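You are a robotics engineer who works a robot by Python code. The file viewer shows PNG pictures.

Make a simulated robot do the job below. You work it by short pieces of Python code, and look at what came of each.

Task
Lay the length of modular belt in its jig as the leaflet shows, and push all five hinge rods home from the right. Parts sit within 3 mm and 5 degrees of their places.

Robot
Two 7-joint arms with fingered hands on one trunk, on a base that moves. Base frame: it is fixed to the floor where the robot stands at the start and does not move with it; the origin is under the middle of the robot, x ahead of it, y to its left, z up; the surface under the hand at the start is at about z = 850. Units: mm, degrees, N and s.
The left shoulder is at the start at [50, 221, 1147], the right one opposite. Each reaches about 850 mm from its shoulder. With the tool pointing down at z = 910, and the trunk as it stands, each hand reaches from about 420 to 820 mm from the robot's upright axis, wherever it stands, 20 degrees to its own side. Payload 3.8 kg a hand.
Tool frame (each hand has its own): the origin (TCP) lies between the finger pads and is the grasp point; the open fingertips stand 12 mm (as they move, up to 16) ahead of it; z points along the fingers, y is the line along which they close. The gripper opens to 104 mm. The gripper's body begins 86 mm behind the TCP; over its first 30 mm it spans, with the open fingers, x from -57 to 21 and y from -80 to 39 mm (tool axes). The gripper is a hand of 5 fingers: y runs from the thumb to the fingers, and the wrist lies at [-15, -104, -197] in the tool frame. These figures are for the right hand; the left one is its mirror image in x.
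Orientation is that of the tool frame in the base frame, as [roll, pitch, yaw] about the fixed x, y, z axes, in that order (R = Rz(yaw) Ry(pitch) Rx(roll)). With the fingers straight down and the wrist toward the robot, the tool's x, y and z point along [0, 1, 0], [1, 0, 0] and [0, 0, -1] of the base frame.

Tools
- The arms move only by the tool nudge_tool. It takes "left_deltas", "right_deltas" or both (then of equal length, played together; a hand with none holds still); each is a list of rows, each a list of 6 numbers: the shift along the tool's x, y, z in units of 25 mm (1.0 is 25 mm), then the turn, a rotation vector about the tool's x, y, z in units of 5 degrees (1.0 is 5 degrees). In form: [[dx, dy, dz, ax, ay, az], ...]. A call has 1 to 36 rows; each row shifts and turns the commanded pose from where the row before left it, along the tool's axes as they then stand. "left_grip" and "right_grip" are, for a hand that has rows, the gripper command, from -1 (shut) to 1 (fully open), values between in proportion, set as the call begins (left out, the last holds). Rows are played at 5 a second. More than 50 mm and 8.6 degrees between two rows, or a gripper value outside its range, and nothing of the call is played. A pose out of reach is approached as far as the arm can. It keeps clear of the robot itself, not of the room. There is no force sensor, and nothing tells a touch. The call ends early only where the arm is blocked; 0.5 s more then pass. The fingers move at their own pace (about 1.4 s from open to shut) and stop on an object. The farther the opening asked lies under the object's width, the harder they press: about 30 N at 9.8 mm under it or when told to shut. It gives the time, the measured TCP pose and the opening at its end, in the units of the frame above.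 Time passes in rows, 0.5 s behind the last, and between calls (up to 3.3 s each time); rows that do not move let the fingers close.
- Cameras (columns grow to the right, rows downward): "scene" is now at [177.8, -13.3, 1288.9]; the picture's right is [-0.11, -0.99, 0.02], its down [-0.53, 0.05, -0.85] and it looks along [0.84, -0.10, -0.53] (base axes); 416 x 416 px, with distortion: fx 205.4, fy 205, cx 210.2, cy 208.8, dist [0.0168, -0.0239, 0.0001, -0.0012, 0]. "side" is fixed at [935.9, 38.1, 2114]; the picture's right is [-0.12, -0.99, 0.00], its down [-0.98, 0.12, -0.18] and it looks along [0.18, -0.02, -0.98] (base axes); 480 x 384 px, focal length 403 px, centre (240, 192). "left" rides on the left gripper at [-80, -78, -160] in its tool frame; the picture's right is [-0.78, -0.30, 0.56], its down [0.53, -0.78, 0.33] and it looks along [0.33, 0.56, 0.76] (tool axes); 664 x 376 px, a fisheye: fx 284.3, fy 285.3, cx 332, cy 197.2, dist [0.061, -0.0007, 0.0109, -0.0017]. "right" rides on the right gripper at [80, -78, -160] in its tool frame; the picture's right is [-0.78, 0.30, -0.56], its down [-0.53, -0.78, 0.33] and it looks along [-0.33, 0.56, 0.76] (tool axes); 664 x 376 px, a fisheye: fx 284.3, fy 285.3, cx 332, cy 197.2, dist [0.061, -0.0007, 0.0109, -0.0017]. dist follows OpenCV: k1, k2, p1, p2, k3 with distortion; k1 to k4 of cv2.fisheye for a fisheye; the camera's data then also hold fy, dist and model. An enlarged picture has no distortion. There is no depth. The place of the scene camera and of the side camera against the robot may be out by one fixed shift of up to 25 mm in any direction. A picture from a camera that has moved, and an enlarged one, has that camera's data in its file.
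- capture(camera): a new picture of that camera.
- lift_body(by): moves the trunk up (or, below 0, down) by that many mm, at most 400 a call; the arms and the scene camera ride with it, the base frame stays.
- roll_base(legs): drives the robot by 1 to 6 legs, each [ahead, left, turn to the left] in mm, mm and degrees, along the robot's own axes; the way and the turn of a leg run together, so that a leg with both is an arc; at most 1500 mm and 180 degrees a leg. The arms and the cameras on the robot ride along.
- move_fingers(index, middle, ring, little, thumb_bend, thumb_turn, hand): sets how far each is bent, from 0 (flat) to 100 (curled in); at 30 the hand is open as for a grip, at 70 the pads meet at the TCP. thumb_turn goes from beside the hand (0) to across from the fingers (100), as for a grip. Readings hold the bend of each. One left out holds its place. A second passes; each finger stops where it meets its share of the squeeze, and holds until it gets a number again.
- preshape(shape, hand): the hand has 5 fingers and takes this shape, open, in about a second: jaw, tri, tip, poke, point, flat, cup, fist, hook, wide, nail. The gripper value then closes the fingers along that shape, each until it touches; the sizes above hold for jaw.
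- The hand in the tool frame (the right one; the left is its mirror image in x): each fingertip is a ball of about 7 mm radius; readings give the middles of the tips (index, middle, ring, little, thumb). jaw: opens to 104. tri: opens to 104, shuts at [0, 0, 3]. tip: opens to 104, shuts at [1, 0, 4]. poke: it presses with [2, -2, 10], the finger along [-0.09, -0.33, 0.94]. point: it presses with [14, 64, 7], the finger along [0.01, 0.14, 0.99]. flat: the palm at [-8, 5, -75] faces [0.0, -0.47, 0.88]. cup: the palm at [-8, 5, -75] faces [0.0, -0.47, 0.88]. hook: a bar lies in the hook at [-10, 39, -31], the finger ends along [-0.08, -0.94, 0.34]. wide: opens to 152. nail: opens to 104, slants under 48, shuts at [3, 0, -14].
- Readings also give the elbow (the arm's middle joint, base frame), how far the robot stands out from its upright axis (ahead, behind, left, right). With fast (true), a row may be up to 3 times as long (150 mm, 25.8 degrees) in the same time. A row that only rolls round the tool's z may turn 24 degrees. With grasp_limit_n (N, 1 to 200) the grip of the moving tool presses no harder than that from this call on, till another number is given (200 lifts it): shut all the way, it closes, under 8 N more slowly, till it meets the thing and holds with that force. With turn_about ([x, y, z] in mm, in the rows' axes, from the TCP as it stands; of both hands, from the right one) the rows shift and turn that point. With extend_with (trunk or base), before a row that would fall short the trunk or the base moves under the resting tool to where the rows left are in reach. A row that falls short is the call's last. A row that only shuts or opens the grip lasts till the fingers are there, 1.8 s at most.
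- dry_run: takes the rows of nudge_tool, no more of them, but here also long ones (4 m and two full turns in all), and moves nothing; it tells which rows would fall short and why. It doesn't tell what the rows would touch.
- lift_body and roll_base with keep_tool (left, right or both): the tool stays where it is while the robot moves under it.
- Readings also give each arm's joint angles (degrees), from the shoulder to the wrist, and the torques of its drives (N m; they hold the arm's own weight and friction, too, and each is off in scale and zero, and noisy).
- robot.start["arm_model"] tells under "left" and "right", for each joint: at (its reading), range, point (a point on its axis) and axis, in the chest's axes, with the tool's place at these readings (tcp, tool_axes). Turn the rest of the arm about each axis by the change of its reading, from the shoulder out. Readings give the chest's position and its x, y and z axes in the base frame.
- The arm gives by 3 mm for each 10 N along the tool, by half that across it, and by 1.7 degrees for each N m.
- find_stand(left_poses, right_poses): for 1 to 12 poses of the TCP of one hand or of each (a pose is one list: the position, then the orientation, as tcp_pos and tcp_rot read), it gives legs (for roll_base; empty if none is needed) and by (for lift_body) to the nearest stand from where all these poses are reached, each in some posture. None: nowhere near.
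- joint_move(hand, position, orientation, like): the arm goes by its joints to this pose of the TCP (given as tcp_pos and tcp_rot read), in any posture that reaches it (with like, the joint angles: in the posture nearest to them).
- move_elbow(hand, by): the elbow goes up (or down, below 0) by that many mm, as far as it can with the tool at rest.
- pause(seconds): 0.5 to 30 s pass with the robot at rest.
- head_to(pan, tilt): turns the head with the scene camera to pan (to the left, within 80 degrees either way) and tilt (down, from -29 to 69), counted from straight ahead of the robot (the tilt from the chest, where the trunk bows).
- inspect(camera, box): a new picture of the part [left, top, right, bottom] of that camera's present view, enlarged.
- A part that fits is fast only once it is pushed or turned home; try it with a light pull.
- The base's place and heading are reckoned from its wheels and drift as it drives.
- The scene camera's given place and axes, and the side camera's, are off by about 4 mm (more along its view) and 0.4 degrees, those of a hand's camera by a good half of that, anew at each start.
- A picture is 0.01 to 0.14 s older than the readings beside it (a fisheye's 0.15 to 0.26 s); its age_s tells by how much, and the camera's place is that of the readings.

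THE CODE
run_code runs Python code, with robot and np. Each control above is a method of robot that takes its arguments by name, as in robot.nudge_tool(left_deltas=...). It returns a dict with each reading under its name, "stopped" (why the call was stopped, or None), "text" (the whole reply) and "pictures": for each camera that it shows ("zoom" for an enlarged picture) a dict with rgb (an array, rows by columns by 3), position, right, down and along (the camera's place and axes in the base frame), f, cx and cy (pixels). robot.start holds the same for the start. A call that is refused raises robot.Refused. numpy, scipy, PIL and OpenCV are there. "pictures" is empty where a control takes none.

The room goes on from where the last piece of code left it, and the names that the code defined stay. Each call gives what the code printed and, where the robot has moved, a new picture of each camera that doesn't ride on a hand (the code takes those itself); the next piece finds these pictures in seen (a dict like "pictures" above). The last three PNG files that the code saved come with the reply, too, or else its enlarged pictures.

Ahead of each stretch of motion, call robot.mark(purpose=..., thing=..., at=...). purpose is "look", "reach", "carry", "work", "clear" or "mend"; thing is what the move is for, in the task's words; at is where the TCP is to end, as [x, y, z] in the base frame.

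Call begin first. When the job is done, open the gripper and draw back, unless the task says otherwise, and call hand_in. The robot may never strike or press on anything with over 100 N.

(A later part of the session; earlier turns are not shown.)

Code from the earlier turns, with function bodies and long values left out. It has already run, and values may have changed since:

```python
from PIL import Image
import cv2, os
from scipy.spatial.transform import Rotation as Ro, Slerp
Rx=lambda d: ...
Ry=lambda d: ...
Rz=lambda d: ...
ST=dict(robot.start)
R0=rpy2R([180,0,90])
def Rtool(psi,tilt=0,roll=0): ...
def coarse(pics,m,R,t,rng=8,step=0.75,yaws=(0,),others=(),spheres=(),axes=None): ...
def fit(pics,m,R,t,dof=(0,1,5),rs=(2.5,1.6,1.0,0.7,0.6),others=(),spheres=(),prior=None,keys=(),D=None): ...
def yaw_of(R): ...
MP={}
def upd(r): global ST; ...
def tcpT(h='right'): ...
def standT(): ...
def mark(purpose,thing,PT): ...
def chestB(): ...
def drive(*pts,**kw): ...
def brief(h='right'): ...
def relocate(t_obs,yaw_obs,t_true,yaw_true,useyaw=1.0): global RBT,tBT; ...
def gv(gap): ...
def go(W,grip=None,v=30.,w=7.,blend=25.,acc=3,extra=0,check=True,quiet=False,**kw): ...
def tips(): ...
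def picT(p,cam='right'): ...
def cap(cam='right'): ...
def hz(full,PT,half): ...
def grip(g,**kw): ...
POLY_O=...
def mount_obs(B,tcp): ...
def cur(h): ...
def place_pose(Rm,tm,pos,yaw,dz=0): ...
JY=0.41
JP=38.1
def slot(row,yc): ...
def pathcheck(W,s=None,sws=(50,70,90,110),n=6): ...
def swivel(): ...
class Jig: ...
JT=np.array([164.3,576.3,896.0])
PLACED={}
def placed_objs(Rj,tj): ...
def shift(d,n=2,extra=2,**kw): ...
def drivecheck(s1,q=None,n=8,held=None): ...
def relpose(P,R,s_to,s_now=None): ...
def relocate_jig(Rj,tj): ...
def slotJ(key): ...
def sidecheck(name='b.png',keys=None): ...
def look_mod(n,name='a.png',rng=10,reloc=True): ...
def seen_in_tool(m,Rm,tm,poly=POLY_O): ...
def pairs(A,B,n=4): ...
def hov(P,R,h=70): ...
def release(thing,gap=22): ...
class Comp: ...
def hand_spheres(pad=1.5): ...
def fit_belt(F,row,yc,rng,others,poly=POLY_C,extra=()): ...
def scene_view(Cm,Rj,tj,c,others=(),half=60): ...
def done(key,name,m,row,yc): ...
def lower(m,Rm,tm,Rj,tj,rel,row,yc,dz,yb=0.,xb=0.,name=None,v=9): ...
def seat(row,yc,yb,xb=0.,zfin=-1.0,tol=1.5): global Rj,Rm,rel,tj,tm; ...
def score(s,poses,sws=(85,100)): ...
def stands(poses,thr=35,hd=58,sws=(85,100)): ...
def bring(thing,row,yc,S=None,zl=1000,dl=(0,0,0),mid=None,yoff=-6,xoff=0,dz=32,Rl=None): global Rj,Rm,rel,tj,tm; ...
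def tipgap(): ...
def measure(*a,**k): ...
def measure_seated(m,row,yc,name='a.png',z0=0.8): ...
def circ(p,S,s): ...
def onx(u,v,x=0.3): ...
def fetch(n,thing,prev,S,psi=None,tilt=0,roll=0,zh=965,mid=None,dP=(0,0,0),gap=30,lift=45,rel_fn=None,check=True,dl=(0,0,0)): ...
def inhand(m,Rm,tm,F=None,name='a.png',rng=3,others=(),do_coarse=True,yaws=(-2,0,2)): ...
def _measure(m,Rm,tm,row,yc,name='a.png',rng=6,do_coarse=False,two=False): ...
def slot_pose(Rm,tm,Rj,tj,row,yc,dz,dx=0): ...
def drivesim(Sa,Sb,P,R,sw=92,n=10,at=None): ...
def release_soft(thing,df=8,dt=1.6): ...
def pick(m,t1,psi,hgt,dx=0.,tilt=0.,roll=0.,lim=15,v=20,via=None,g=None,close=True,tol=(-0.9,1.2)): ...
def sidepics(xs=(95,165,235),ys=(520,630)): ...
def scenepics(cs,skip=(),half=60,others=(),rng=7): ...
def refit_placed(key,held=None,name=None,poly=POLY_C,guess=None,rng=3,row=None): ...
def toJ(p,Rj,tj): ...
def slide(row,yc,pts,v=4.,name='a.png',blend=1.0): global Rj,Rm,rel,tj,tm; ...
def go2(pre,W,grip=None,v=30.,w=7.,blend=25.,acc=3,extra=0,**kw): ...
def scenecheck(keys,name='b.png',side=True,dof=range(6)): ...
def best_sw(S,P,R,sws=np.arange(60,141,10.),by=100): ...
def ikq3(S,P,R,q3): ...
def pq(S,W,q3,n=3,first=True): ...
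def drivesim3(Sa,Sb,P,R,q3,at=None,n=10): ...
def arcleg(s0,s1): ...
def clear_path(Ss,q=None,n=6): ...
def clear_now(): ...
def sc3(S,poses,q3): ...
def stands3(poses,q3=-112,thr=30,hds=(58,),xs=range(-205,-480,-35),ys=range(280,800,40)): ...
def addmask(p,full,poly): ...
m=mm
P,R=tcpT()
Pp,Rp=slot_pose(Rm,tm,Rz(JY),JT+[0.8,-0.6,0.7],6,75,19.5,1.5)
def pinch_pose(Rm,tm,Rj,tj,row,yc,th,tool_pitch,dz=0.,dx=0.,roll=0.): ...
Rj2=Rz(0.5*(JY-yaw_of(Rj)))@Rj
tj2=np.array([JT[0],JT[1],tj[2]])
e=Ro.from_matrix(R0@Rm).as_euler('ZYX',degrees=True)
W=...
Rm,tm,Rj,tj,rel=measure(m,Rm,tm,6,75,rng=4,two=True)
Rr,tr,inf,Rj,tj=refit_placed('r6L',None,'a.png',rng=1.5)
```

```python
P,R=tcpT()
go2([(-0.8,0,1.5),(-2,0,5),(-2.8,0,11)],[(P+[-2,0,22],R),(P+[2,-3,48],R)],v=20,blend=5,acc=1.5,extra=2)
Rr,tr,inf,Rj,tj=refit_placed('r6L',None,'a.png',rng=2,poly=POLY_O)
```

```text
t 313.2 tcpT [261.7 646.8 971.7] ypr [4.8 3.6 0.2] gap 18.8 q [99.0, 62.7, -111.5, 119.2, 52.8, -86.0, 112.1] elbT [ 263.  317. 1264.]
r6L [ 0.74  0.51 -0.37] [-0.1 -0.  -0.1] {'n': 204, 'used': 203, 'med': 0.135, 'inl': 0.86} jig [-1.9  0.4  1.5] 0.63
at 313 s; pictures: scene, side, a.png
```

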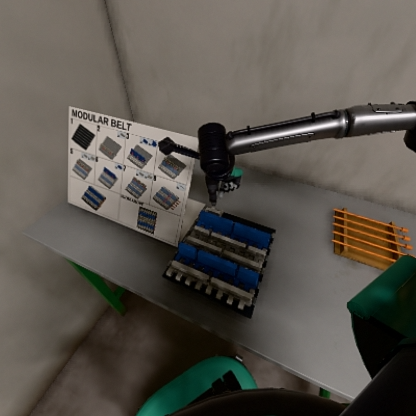

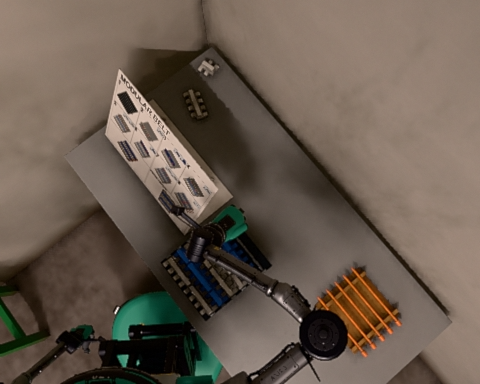

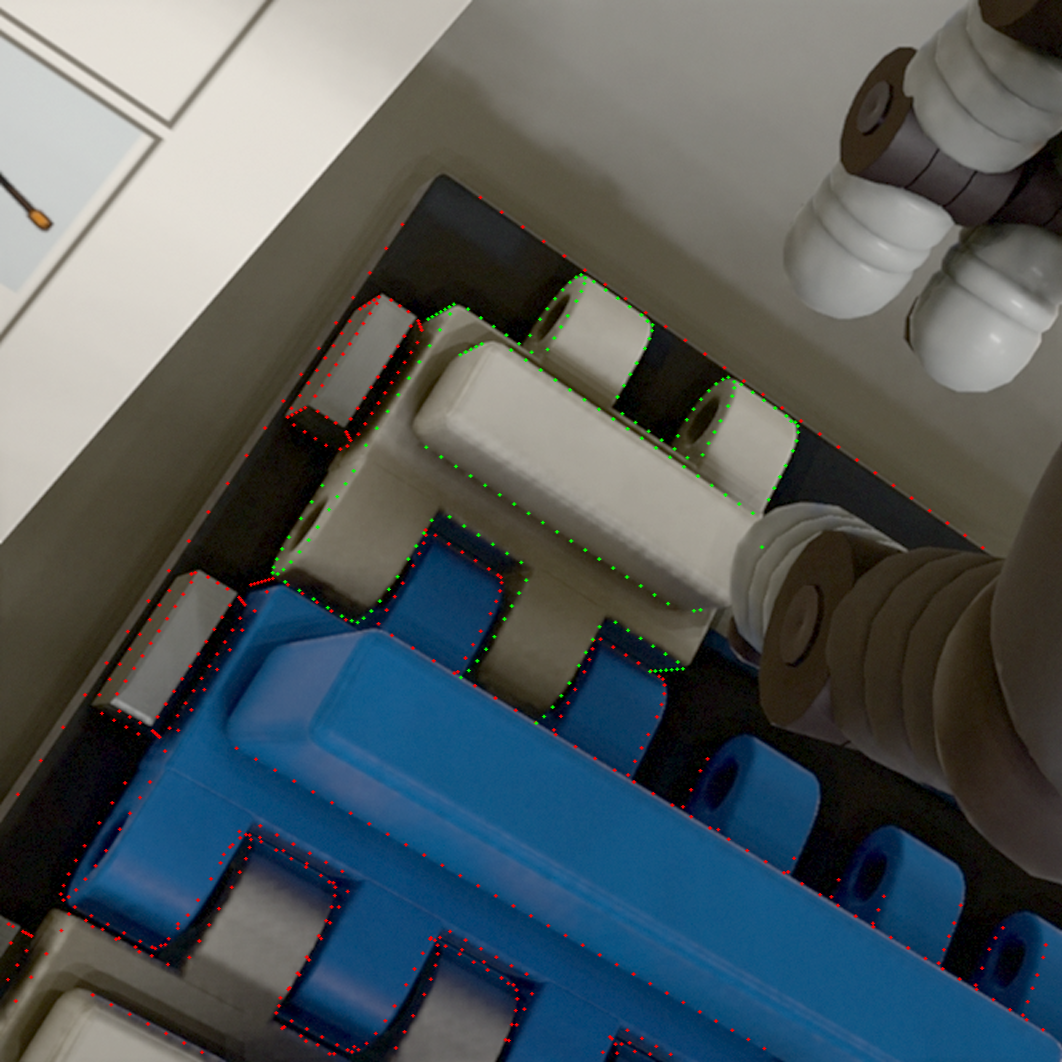

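```python
t,ps=MP['WL3']; psi=ps+180; SF=(-203,828,72.); Pf,Rf=np.array([t[0]+6,t[1],1030.]),Rtool(psi); Ph,Rh=relpose(Pf,Rf,SF)
W=[(np.array([295,636,990.]),Rtool(24)),(np.array([385,650,1005.]),Rtool(62)),(np.array([458,620,1018.]),Rtool(100)),(np.array([458,520,1026.]),Rtool(128)),(Ph,Rh)]
mark('reach','long white module for row 6',[t[0],t[1],880])
go(W,grip=gv(28),v=38,w=8.3,blend=18)
sidecheck(keys=['r5L','r5R','r6L'])
s0=standT(); Sm=(-226,690,s0[2]); c=clear_path([s0,Sm,SF]); assert c>30
r=upd(robot.roll_base(legs=[arcleg(s0,Sm),arcleg(Sm,SF)])); print(np.round(standT(),1)); upd(robot.pause(seconds=0.5)); brief(); clear_now()
m,t1,y1,info=look_mod('WL3',rng=14)
```

```text
t 317.7 tcpT [ 441.9  436.6 1030.9] ypr [144.9   0.1   0.2] gap 26.3 q [92.4, 79.3, -95.4, 57.6, 127.2, -99.2, -110.5] elbT [ 245.  236. 1251.]
r5L dx -0.10 dy 0.58 yaw 0.19 0.67
r5R dx -0.09 dy 0.51 yaw -0.13 0.63
r6L dx 0.69 dy 1.02 yaw -0.09 0.67
clearance (leaflet, wall) [(250, 50), (216, 51), (185, 51), (154, 51), (128, 51), (112, 51), (107, 51), (107, 51), (111, 43), (110, 38), (82, 36), (65, 37), (62, 42), (63, 49)]
[-195.7  844.7   72.9]
t 321.7 tcpT [ 439.  1044.  1030.6] ypr [162.8   0.   -0. ] gap 26.3 q [92.3, 79.4, -95.4, 57.7, 127.2, -99.1, -110.5] elbT [ 311.  793. 1254.]
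now: leaflet 63 (pt 4) wall 44 swivel 92
WL3 offset [-2.13  8.78  0.77] yaw 0.6 {'n': 429, 'used': 426, 'med': 0.103, 'inl': 0.89}
at 322 s; pictures: scene, side, b.png, a.png
```

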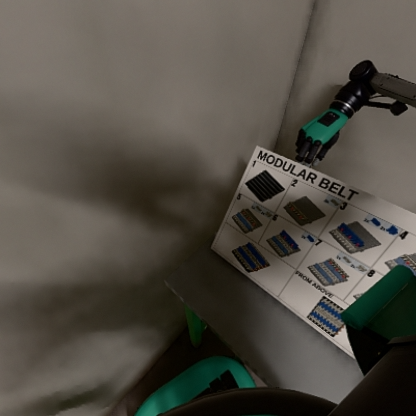

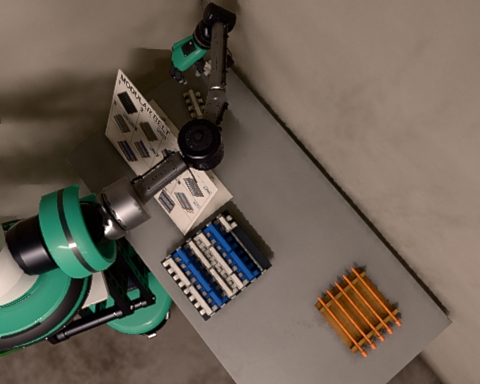

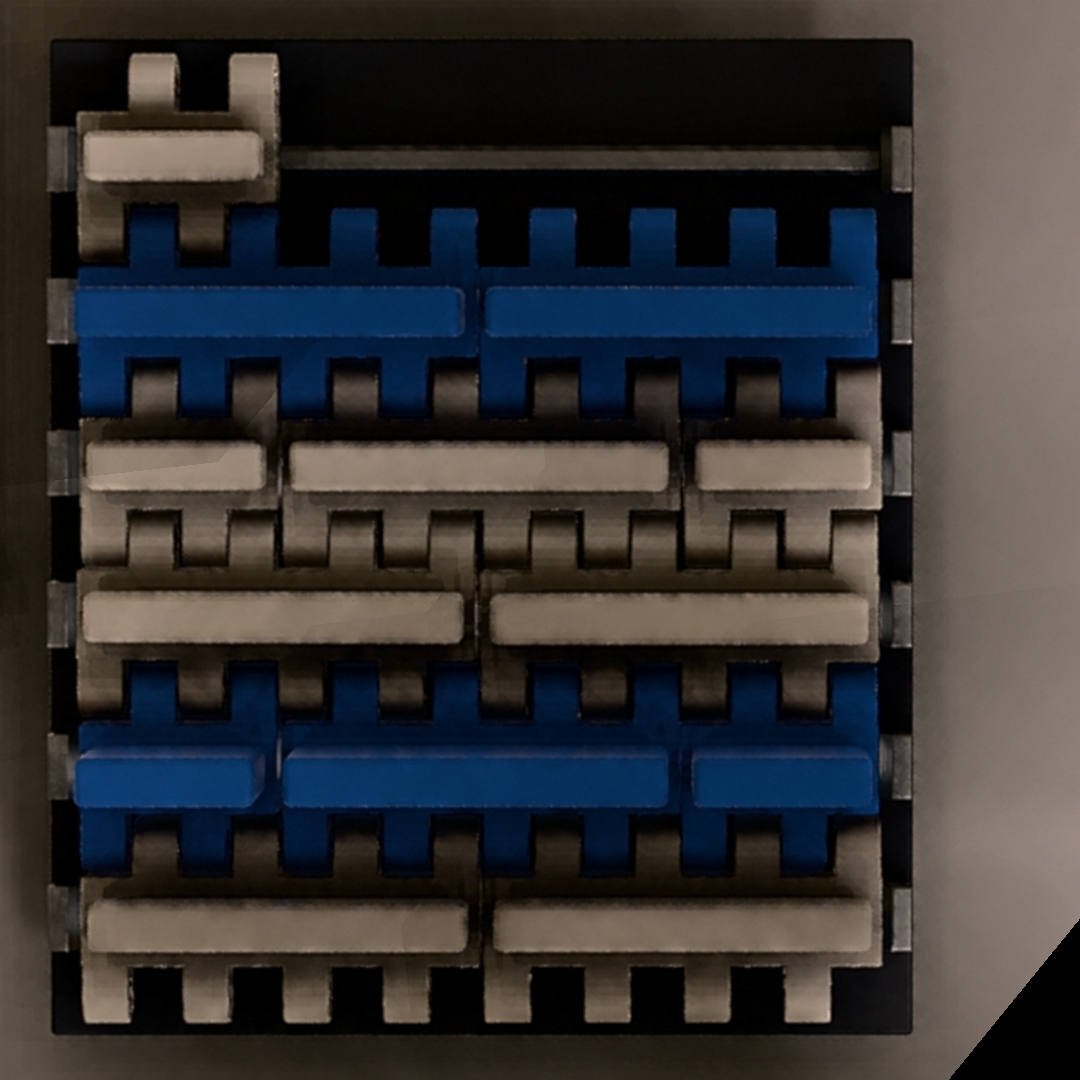

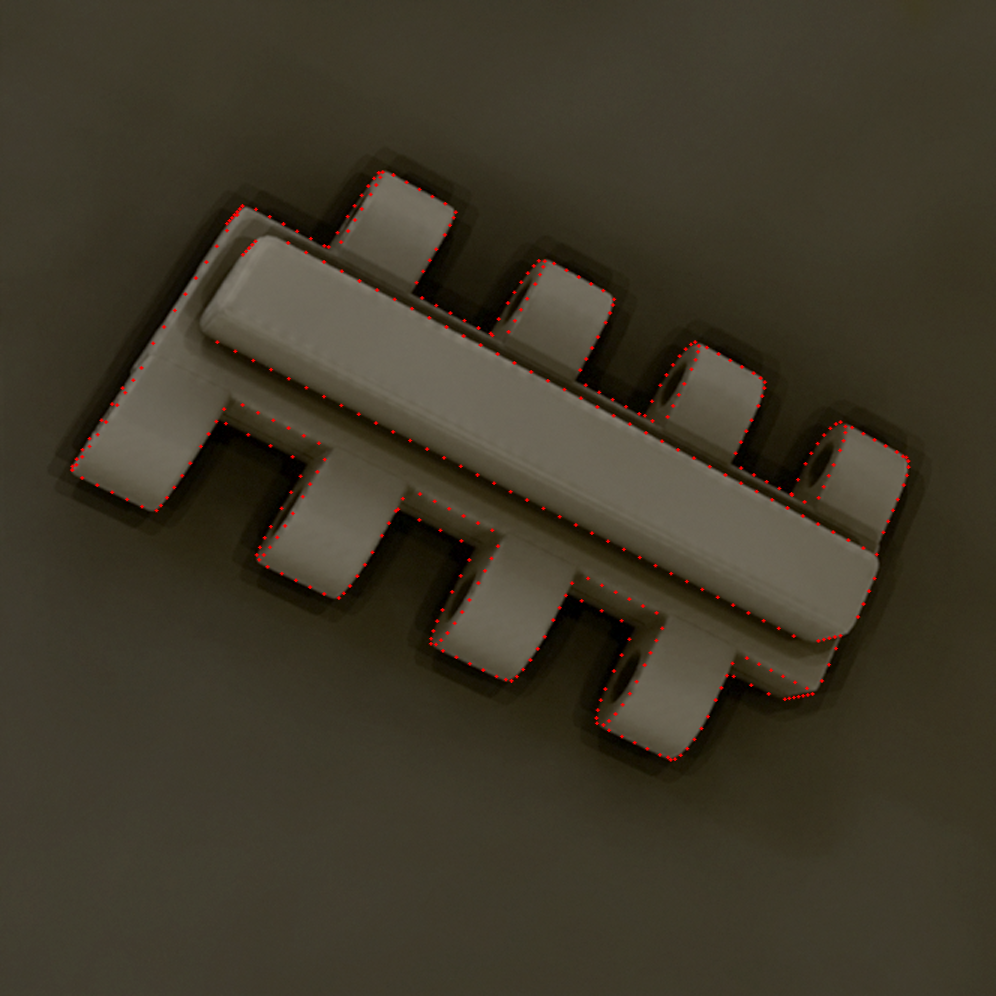

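```python
psi=y1+180; Rg=Rtool(psi,1)
pq(standT(),[([t1[0],t1[1],1030],Rg),([t1[0],t1[1],955],Rg)],-93,n=2)
go([(np.array([t1[0]+3,t1[1]+2,995.]),Rg),(np.array([t1[0],t1[1],955.]),Rg)],v=28); clear_now()
q3=ST['right_joint angles'][2]
for q3_ in (q3,-115,-125): pq(standT(),[([t1[0],t1[1],955],Rg),([t1[0],t1[1],879],Rg)],q3_,n=1)
```

```text
[ 428. 1024. 1030.]  162 [  89.   86.  -91.   68.  126.  -97. -107.] sw 91 jm 18 leaf 62 wall 59 E [ 315.  758. 1250.]
   [ 428. 1024.  992.]  162 [  86.   85.  -94.   67.  128.  -93. -110.] sw 96 jm 22 leaf 57 wall 59 E [ 315.  762. 1245.]
   [ 428. 1024.  955.]  162 [  77.   84.  -90.   65.  129.  -89. -114.] sw 100 jm 26 leaf 49 wall 59 E [ 316.  770. 1236.]
t 323.3 tcpT [ 427.8 1023.9  954.2] ypr [162.4   1.    0.1] gap 26.3 q [82.9, 81.2, -97.6, 62.5, 130.3, -88.2, -114.9] elbT [ 312.  777. 1241.]
now: leaflet 50 (pt 4) wall 59 swivel 102
   [ 428. 1024.  955.]  162 [  82.   83.  -96.   65.  130.  -88. -114.] sw 101 jm 27 leaf 51 wall 59 E [ 316.  770. 1238.]
   [ 428. 1024.  879.]  162 [  71.   77.  -97.   57.  135.  -81. -122.] sw 110 jm 29 leaf 28 wall 59 E [ 315.  797. 1215.]
   [ 428. 1024.  955.]  162 [  96.   83. -113.   65.  132.  -87. -115.] sw 104 jm 28 leaf 58 wall 59 E [ 317.  772. 1245.]
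   [ 428. 1024.  879.]  162 [  84.   76. -114.   57.  141.  -79. -124.] sw 116 jm 23 leaf 39 wall 59 E [ 316.  803. 1226.]
   [ 428. 1024.  955.]  162 [ 108.   82. -127.   65.  135.  -86. -116.] sw 107 jm 20 leaf 65 wall 59 E [ 317.  775. 1252.]
   [ 428. 1024.  879.]  162 [  91.   75. -124.   57.  145.  -78. -126.] sw 120 jm 19 leaf 46 wall 59 E [ 317.  808. 1233.]
at 323 s; pictures: scene, side
```

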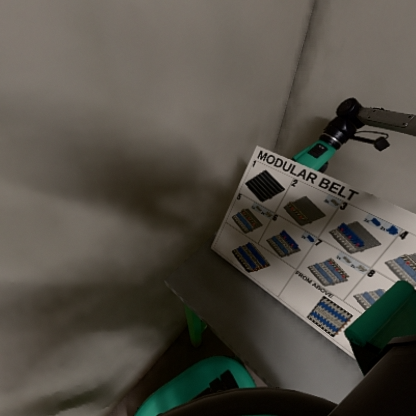

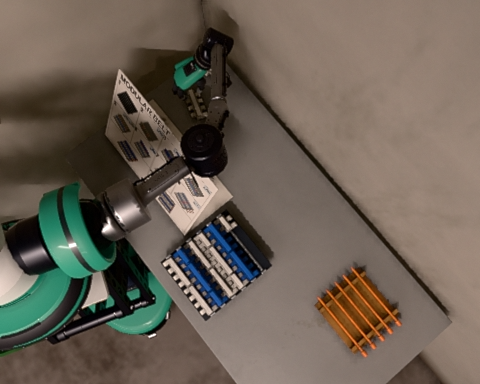

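```python
r=upd(robot.move_elbow(hand='right',by=15)); brief(); clear_now()
m,t1,y1,info=look_mod('WL3',rng=4,name=None); psi=y1+180
Rm,tm=pick(m,t1,psi,26.9,tilt=1,v=18,tol=(-0.8,1.0)); clear_now()
Rm,tm,p=inhand(m,Rm,tm)
```

```text
t 324.3 tcpT [ 427.9 1024.   954. ] ypr [162.4   1.1   0.1] gap 26.3 q [93.6, 80.6, -111.3, 62.3, 133.3, -86.8, -116.2] elbT [ 313.  776. 1250.]
now: leaflet 60 (pt 4) wall 60 swivel 104
WL3 offset [ 0.3   0.91 -1.14] yaw 0.15 {'n': 378, 'used': 376, 'med': 0.093, 'inl': 0.92}
t 326.1 tcpT [ 427.7 1023.   880.8] ypr [161.9   1.1   0.2] gap 26.3 q [81.1, 73.9, -111.9, 54.0, 141.2, -80.0, -124.6] elbT [ 311.  808. 1227.]
grasp error (across, along, up) [-0.2  0.7  0.9] kinematic 1.2 yaw 0.1 {'n': 238, 'used': 235, 'med': 0.087, 'inl': 0.86}
gap 6.0 [[8.8, 9.7, 4.5], [-10.2, 10.1, 3.9]] [-0.3, -11.1, 2.6] [67.0, 68.0, 99.0, 100.0, 67.0, 100.0] t 327.8
now: leaflet 37 (pt 4) wall 60 swivel 114
in hand: t [-0.91 -0.04 27.97] rot(world-ish ypr) [-0.97  0.01 -0.29] {'n': 239, 'used': 228, 'med': 0.086, 'inl': 0.9}
at 328 s; pictures: scene, side, a.png
```

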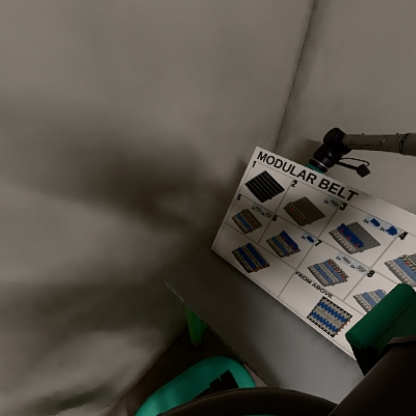

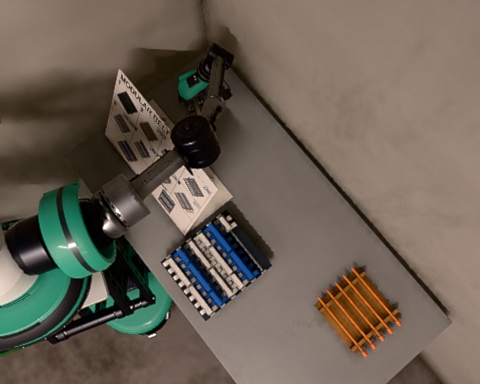

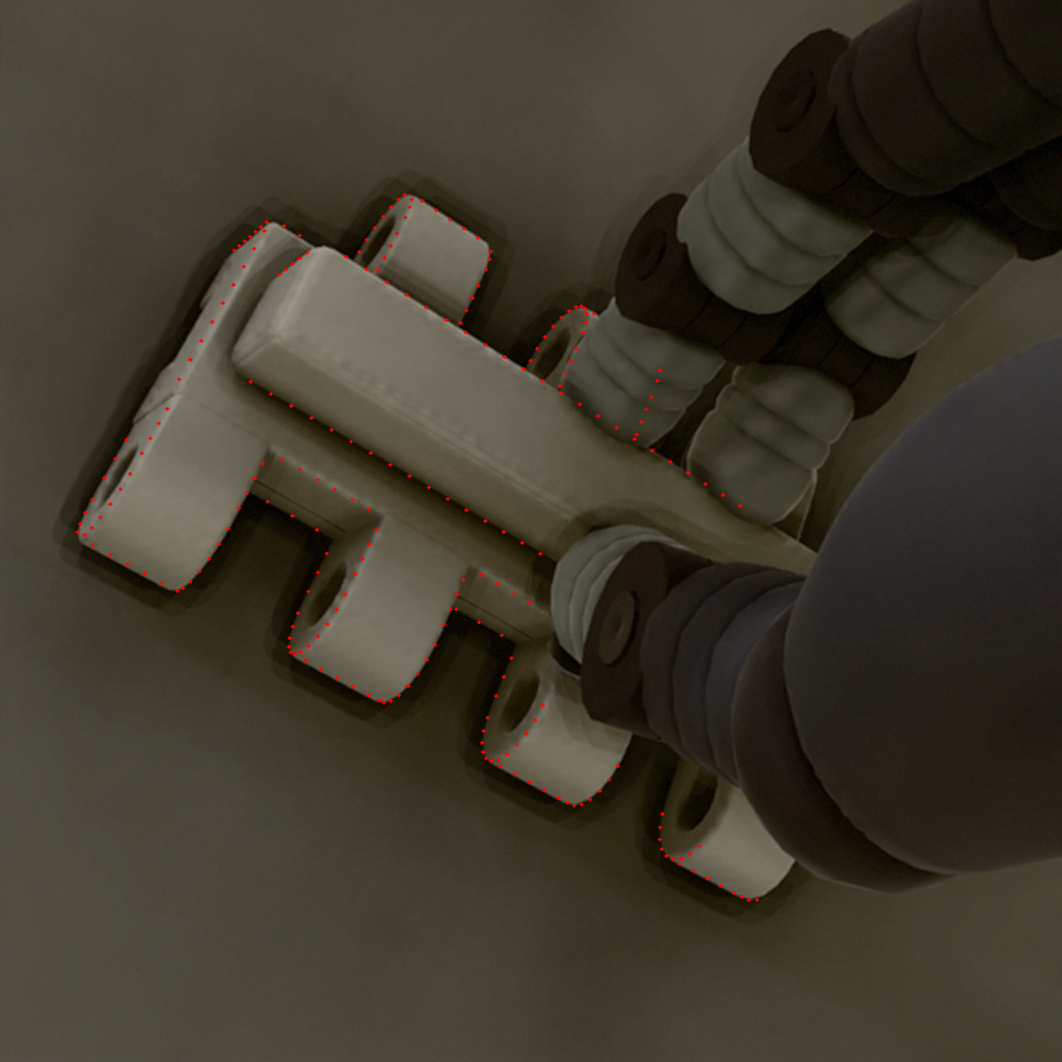

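```python
RH=[]; PB=4.; Rm=R0.T@Rz(0)@Ry(1.2); tm=np.array([-0.6,-0.6,28.])
P,R=tcpT(); mark('carry','long white module for row 6',slot_pose(Rm,tm,Rz(JY),JT,6,0,0,0)[0])
go([(P+[0,0,50],R),(np.array([432,1036,1025.]),R)],v=33)
clear_now(); s0=standT(); S2=(-275,385,55.); Sm=(-230,690,55.)
assert clear_path([s0,Sm,S2])>25
r=upd(robot.roll_base(legs=[arcleg(s0,Sm),arcleg(Sm,S2)])); print(np.round(standT(),1)); brief()
Pp,Rp=slot_pose(Rm,tm,Rz(JY),JT,6,-5,32,8)
W=[(np.array([405,470,1020.]),Rtool(127)),(np.array([408,560,1012.]),Rtool(98)),(np.array([352,590,1000.]),Rtool(60,1)),(np.array([302,574,985.]),Rtool(22,2)),(Pp+[12,0,12],Rp),(Pp,Rp)]
pq(standT(),[tcpT()]+W,-105,n=1)
```

```text
t 329.9 tcpT [ 433.7 1035.5 1026.3] ypr [162.    1.    0.2] gap 5.9 q [97.6, 80.4, -103.2, 61.2, 128.5, -95.7, -109.4] elbT [ 316.  778. 1260.]
now: leaflet 72 (pt 4) wall 53 swivel 94
clearance (leaflet, wall) [(72, 54), (71, 48), (73, 45), (90, 45), (109, 49), (105, 56), (99, 66), (99, 66), (101, 73), (122, 81), (153, 88), (189, 96), (230, 103), (274, 111)]
[-288.1  376.5   53.8]
t 333.7 tcpT [ 374.7  366.6 1024.8] ypr [143.5   1.1   0.3] gap 5.7 q [97.6, 80.4, -103.2, 61.3, 128.5, -95.6, -109.3] elbT [ 178.  162. 1258.]
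   [ 375.  367. 1025.]  144 [ 101.   81. -106.   62.  128.  -96. -109.] sw 95 jm 19 leaf 292 wall 122 E [ 179.  160. 1256.]
   [ 405.  470. 1020.]  127 [  97.   66. -105.   49.  136.  -85.  -96.] sw 99 jm 28 leaf 220 wall 107 E [ 197.  231. 1255.]
   [ 408.  560. 1012.]   98 [  97.   65. -105.   60.  130.  -60.  -61.] sw 99 jm 34 leaf 150 wall 148 E [ 198.  238. 1256.]
   [ 352.  590. 1000.]   60 [  97.   74. -103.   93.   80.  -46.   18.] sw 96 jm 44 leaf 102 wall 211 E [ 190.  195. 1254.]
   [302. 574. 985.]   22 [  95.   72. -104.  109.   52.  -69.   79.] sw 96 jm 35 leaf 99 wall 272 E [ 192.  202. 1251.]
   [281. 573. 968.]    0 [  95.   65. -106.  108.   52.  -82.  103.] sw 98 jm 33 leaf 69 wall 302 E [ 198.  238. 1250.]
   [269. 573. 956.]    0 [  93.   65. -106.  110.   51.  -83.  106.] sw 98 jm 32 leaf 72 wall 314 E [ 198.  240. 1245.]
at 334 s; pictures: scene, side
```

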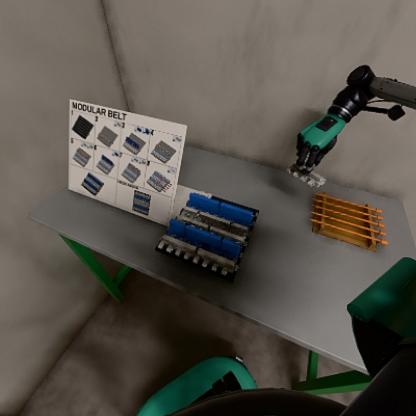

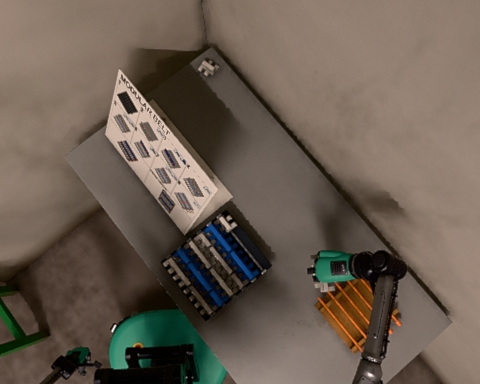

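```python
def scene_reloc(apply=True,rng=12):
    Cm=Comp(list(PLACED.values())); Rj,tj=Rz(JY),JT.copy(); Fs=cap('scene'); o=np.array([-11.5,-4.8,8.3]); sph=[(q+o,r) for q,r in hand_spheres()]
    ps=[hz(Fs,Rj@np.array(q,float)+tj+o,65) for q in [(-85,-70,0),(-85,60,0),(50,-80,0),(20,50,10)]]
    Ra,ta=coarse(ps,Cm,Rj,tj+o,rng=rng,step=1.,spheres=sph); Ra,ta,info=fit(ps,Cm,Ra,ta,dof=(0,1,5),rs=(3,2,1.2,.8),spheres=sph)
    print('scene says jig off by',(ta-o-tj).round(1),'yaw',round(yaw_of(Ra)-JY,2),info)
    if apply and info['inl']>0.45: relocate(ta-o,JY,JT,JY,0)
scene_reloc()
F=cap(); ROD_H=[F]+[hz(F,np.array(q,float),60) for q in ((375,290,880),(445,290,880),(375,200,880),(445,200,880),(375,120,880),(445,120,880))]
Image.fromarray(cv2.resize((255*(F['rgb']/255.)**.6).astype(np.uint8),None,fx=2,fy=2,interpolation=cv2.INTER_CUBIC)).save('b.png')
Pp,Rp=slot_pose(Rm,tm,Rz(JY),JT,6,-3,30,5); W[-2:]=[(Pp+[12,0,12],Rp),(Pp,Rp)]
go(W,v=38,w=8.3,blend=16,extra=3)
Rm,tm,Rj,tj,rel=measure(m,Rm,tm,6,0,rng=7,do_coarse=True,two=True)
```

```text
scene says jig off by [-2.3 -7.9  0. ] yaw -0.19 {'n': 5067, 'used': 4766, 'med': 0.262, 'inl': 0.6}
t 338.7 tcpT [264. 577. 953.] ypr [0.7 2.7 0.1] gap 5.6 q [104.0, 63.4, -119.4, 111.1, 53.5, -79.2, 109.5] elbT [ 200.  249. 1272.]
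in hand: t [-0.3  -1.01 28.42] rot(world-ish ypr) [1.59 0.98 1.11] {'n': 256, 'used': 240, 'med': 0.104, 'inl': 0.86}
  two views: moved [ 0.29 -0.1  -0.05] 0.76 {'n': 457, 'used': 450, 'med': 0.162, 'inl': 0.78}
jig [-0.77  0.28 -0.28] [0.15 0.09 0.31] {'n': 3939, 'used': 3686, 'med': 0.167, 'inl': 0.77} 
  module-slot [ 3.06 -0.11 29.05] ypr [2.27 3.18 0.89]
at 339 s; pictures: scene, side, b.png, a.png
```

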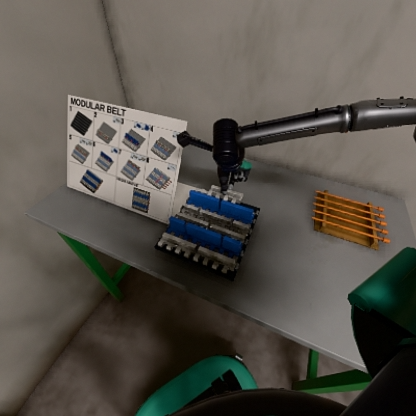

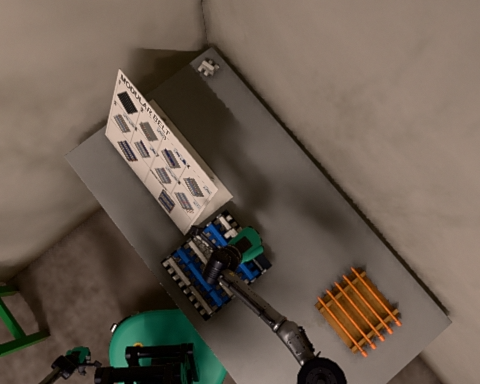

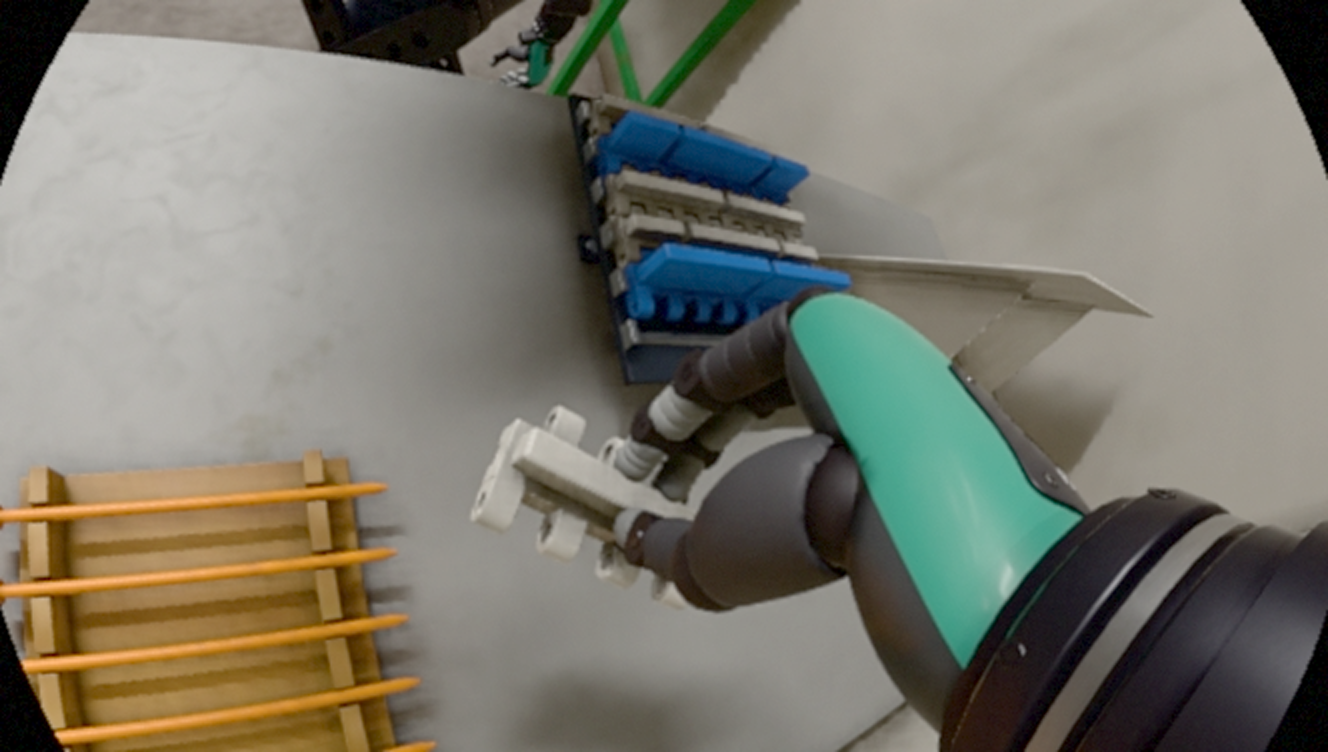

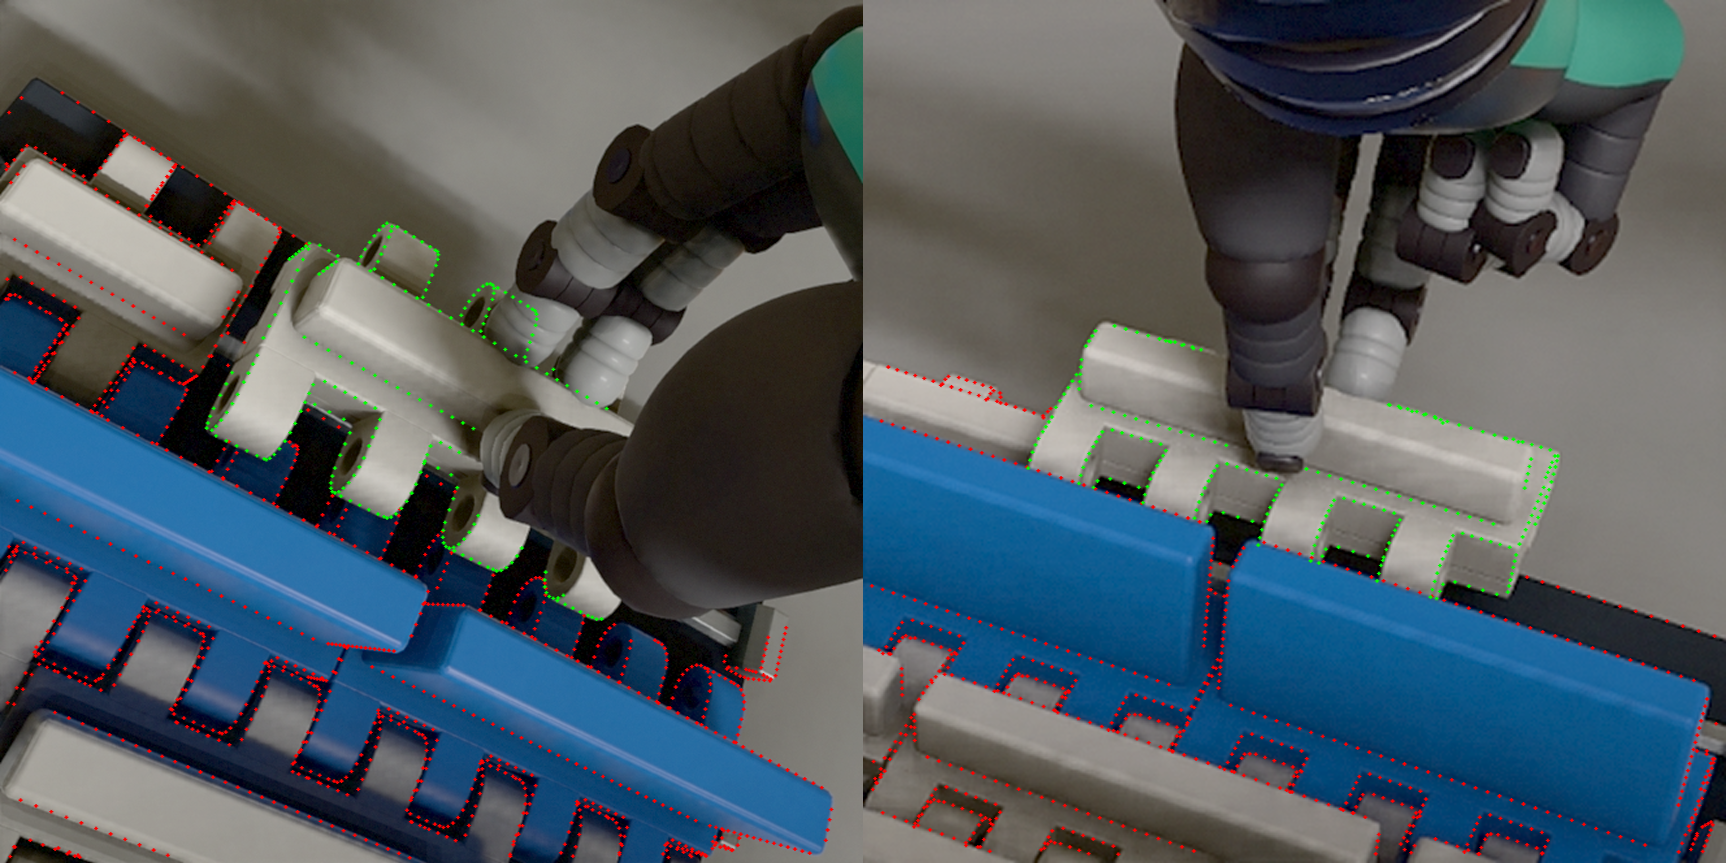

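```python
PB=4.0
Rm,tm,Rj,tj,rel=lower(m,Rm,tm,Rj,tj,rel,6,0,17,yb=0.5,xb=0.,name=None)
def seat6(yc,yb,tp=3.5):
    global Rm,tm,Rj,tj,rel
    relocate_jig(Rj,tj); Rj2=Rz(0.5*(JY-yaw_of(Rj)))@Rj; tj2=np.array([JT[0],JT[1],tj[2]])
    e=Ro.from_matrix(R0@Rm).as_euler('ZYX',degrees=True); th=max(e[1]+tp,0.5)
    W=[pinch_pose(Rm,tm,Rj2,tj2,6,yc+yb,th,tp,dz=rel[2]-3.5,dx=-0.2),pinch_pose(Rm,tm,Rj2,tj2,6,yc+yb,th,tp,dz=0.5,dx=-0.2),pinch_pose(Rm,tm,Rj2,tj2,6,yc+yb,min(th,2.5),tp,dz=-0.8,dx=-0.2)]
    go(W,v=4.5,w=2,blend=0.6,acc=1.6,extra=3)
    Rm,tm,Rj,tj,rel=measure(m,Rm,tm,6,yc,rng=4,two=True)
if abs(rel[1]-0.5)<1.5 and abs(rel[0])<2: seat6(0,0.5)
```

```text
t 340.0 tcpT [262.  578.8 941.8] ypr [-1.5  3.2 -0.7] gap 5.6 q [102.2, 61.2, -119.2, 109.3, 54.3, -80.0, 112.0] elbT [ 200.  264. 1265.]
in hand: t [-0.33 -0.84 28.48] rot(world-ish ypr) [1.5  0.74 0.96] {'n': 252, 'used': 237, 'med': 0.107, 'inl': 0.83}
  two views: moved [-0.01  0.1   0.33] 0.75 {'n': 377, 'used': 370, 'med': 0.137, 'inl': 0.8}
jig [0.24 0.2  0.02] [0.32 0.01 0.3 ] {'n': 3850, 'used': 3650, 'med': 0.166, 'inl': 0.78} 
  module-slot [-0.24  1.34 17.78] ypr [-0.21  3.81  0.24]
t 341.9 tcpT [260.7 577.7 926.2] ypr [-1.6  3.7 -0.9] gap 5.8 q [100.2, 60.4, -119.4, 108.0, 53.5, -78.6, 112.8] elbT [ 203.  267. 1257.]
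in hand: t [-0.59  0.35 28.75] rot(world-ish ypr) [ 1.54 -1.59  0.52] {'n': 188, 'used': 169, 'med': 0.095, 'inl': 0.83}
  two views: moved [ 0.2  -0.09 -0.15] 0.75 {'n': 220, 'used': 212, 'med': 0.104, 'inl': 0.84}
jig [-0.47 -0.56  0.65] [0.19 0.08 0.23] {'n': 3740, 'used': 3543, 'med': 0.179, 'inl': 0.76} 
  module-slot [0.3  0.53 0.8 ] ypr [-0.14  1.85 -0.6 ]
at 342 s; pictures: scene, side, a.png
```

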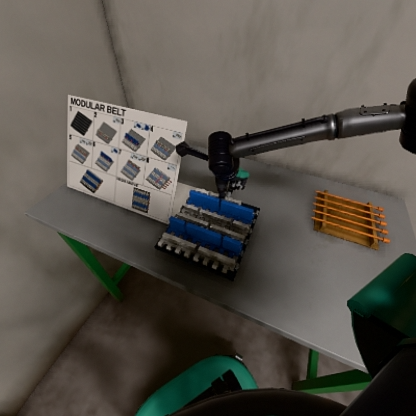

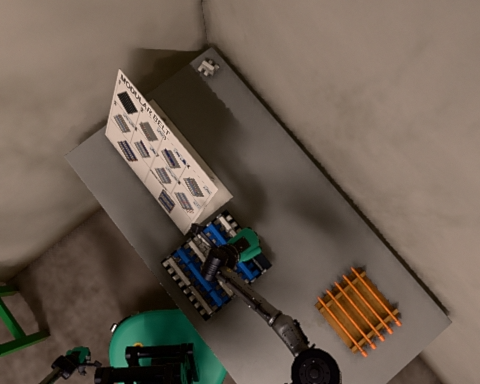

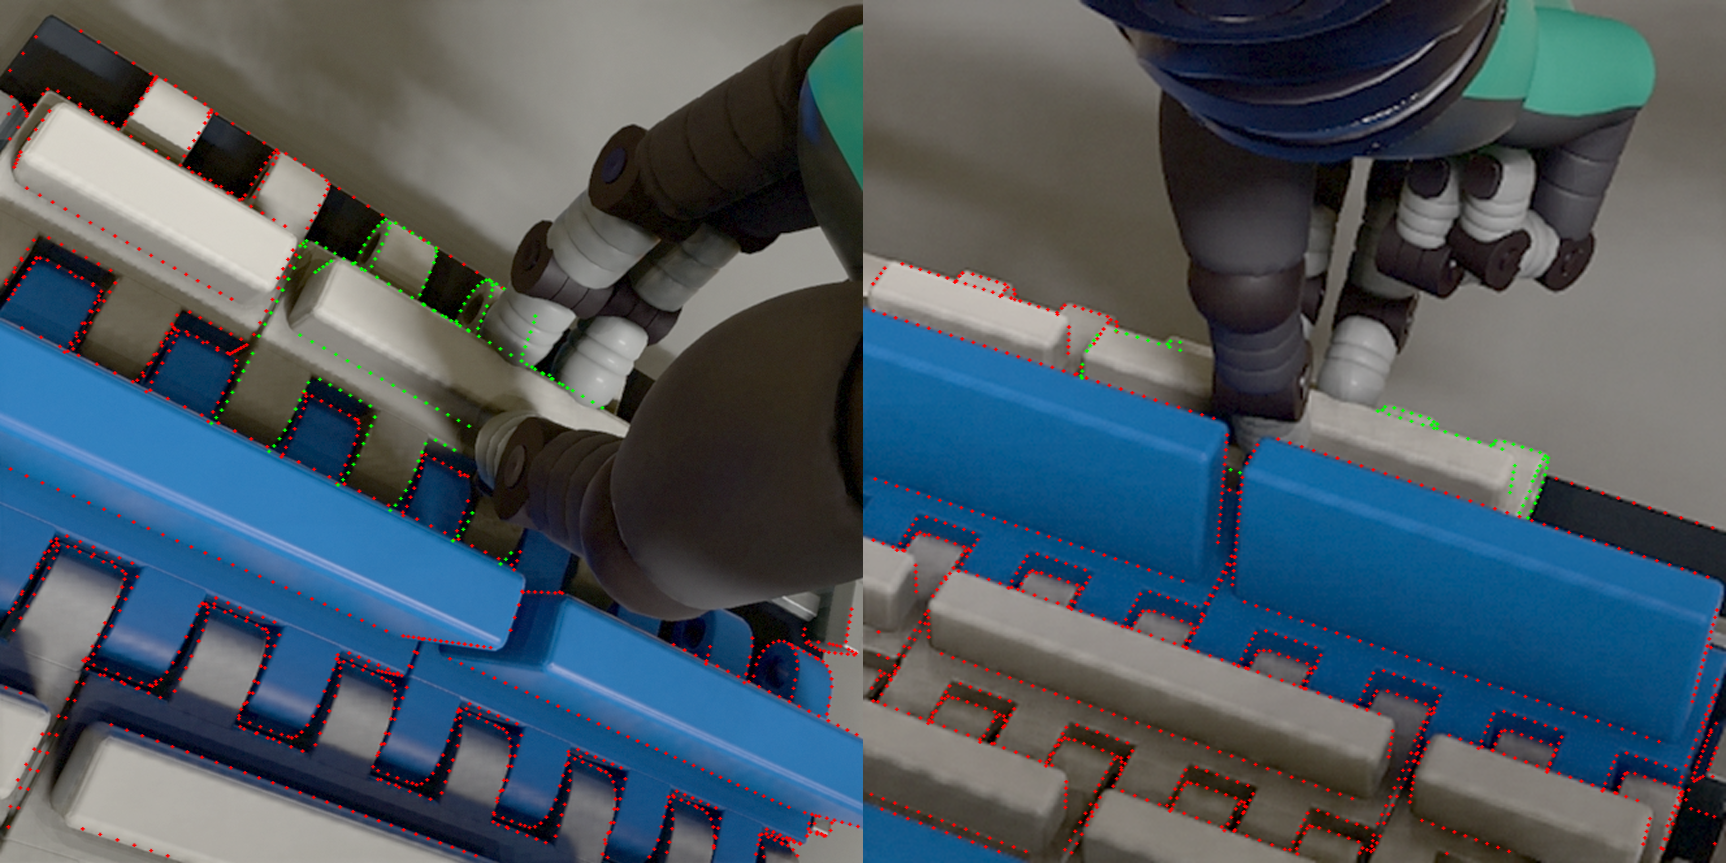

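```python
done('r6M','WL3',m,6,0); PB=0.
release('long white module',gap=18.5)
Rr,tr,inf,Rj,tj=refit_placed('r6M',None,'a.png',rng=1.5)
print('tips in slot frame',((tips()-tj)@Rj-[95.25,0,0])[[0,1,4]].round(1))
t,ps=MP['WS2']
for S in ((-205,820,70),(-205,830,72),(-205,800,72),(-205,830,66)):
    print(S); pq(S,[([t[0]-8,t[1]-10,1035],Rtool(ps)),([t[0],t[1],879],Rtool(ps))],-118,n=2)
```

```text
gap 17.0 [[8.0, 16.4, 4.2], [-7.8, 16.1, 4.2]] [-0.1, -17.1, 3.1] [63.0, 63.0, 96.0, 97.0, 64.0, 100.0] t 343.4
r6M [ 0.28  0.81 -0.11] [-0.4  1.1 -0.2] {'n': 180, 'used': 173, 'med': 0.135, 'inl': 0.82} jig [-0.  -0.   0.6] 0.76
tips in slot frame [[ 18.1   9.2  23.3]
 [ 17.3  -6.6  23.6]
 [-15.5   2.2  26.8]]
(-205, 820, 70)
   [ 532. 1090. 1035.]   14 [ 115.   79. -120.   82.   61.  -65.   67.] sw 97 jm 27 leaf 80 wall 48 E [ 304.  749. 1270.]
   [ 536. 1095.  957.]   14 [ 102.   75. -118.   77.   60.  -55.   73.] sw 105 jm 29 leaf 56 wall 44 E [ 305.  770. 1255.]
   [ 540. 1100.  879.]   14 [  89.   68. -118.   67.   59.  -45.   79.] sw 114 jm 29 leaf 41 wall 40 E [ 302.  805. 1231.]
(-205, 830, 72)
   [ 532. 1090. 1035.]   14 [ 113.   85. -115.   85.   59.  -67.   66.] sw 93 jm 32 leaf 69 wall 48 E [ 304.  748. 1259.]
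   [ 536. 1095.  957.]   14 [ 103.   81. -118.   80.   58.  -56.   73.] sw 103 jm 29 leaf 56 wall 44 E [ 306.  769. 1252.]
   [ 540. 1100.  879.]   14 [  90.   74. -118.   71.   57.  -45.   80.] sw 113 jm 29 leaf 44 wall 40 E [ 306.  804. 1233.]
(-205, 800, 72)
   [ 532. 1090. 1035.]   14 [ 114.   79. -119.   80.   61.  -65.   67.] sw 97 jm 28 leaf 80 wall 48 E [ 306.  748. 1270.]
   [ 536. 1095.  957.]   14 [ 101.   75. -117.   75.   60.  -55.   73.] sw 105 jm 30 leaf 56 wall 44 E [ 307.  769. 1254.]
   [ 540. 1100.  879.]   14 [  88.   68. -117.   65.   60.  -45.   79.] sw 114 jm 30 leaf 39 wall 40 E [ 302.  804. 1229.]
(-205, 830, 66)
   [ 532. 1090. 1035.]   14 [ 111.   73. -117.   80.   63.  -64.   67.] sw 99 jm 30 leaf 85 wall 48 E [ 300.  752. 1275.]
   [ 536. 1095.  957.]   14 [ 100.   70. -117.   75.   61.  -54.   73.] sw 106 jm 30 leaf 55 wall 44 E [ 301.  773. 1256.]
   [ 540. 1100.  879.]   14 [  89.   63. -118.   65.   60.  -44.   78.] sw 114 jm 29 leaf 38 wall 40 E [ 297.  806. 1229.]
at 343 s; pictures: scene, side, a.png
```

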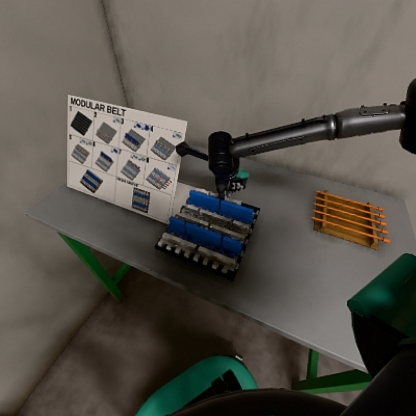

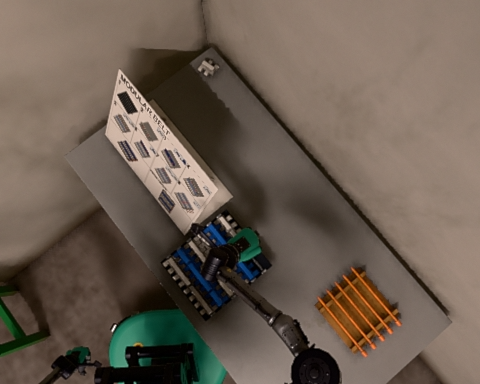

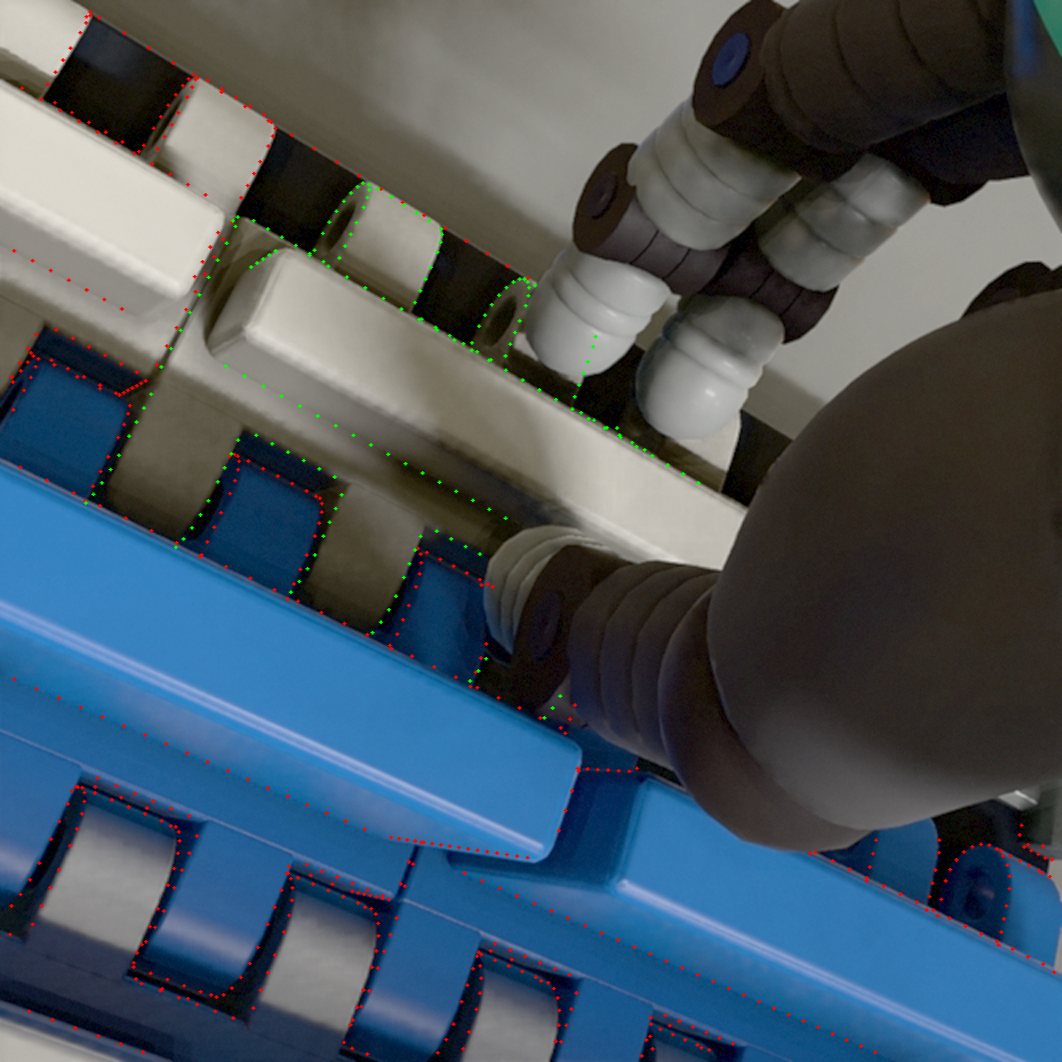

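```python
SF=(-210,815,70.); Pf,Rf=np.array([t[0]-12,t[1]-10,1035.]),Rtool(ps,1); Ph,Rh=relpose(Pf,Rf,SF); P,R=tcpT(); print(Ph)
mark('reach','short white module for row 6',[t[0],t[1],880])
go2([(-0.5,0,1.5),(-1.2,0,5),(-1.8,0,11)],[(P+[-1,0,24],R),(P+[8,-4,55],R),(Ph,Rh)],v=35,blend=10,acc=2)
sidecheck(keys=['r5L','r5R','r6L','r6M']); mm,Rr,tr=PLACED['r6M']
scenecheck(['r6M'],name=None)
s0=standT(); Sm=(-240,680,s0[2]); c=clear_path([s0,Sm,SF])
```

```text
[ 501.59  444.07 1035.  ]
t 346.7 tcpT [ 502.   445.5 1035. ] ypr [-1.   1.1 -0.4] gap 17.4 q [106.8, 77.1, -110.9, 78.3, 62.3, -65.7, 64.4] elbT [ 186.  187. 1268.]
r5L dx -0.29 dy 0.49 yaw 0.06 0.72
r5R dx -0.29 dy 0.08 yaw -0.01 0.73
r6L dx 0.62 dy 0.97 yaw -0.03 0.65
r6M dx 0.64 dy 0.98 yaw -0.05 0.6
scene-jig [-10.5  -4.7   8.1] {'n': 4756, 'used': 4519, 'med': 0.173, 'inl': 0.76}
r6M [0.99 1.05 0.2 ] [-0.  -1.1  0.4] 0.67
clearance (leaflet, wall) [(212, 59), (182, 52), (155, 44), (123, 37), (103, 30), (96, 23), (94, 15), (94, 15), (97, 11), (100, 10), (100, 12), (83, 17), (77, 24), (77, 34)]
at 347 s; pictures: scene, side, b.png
```

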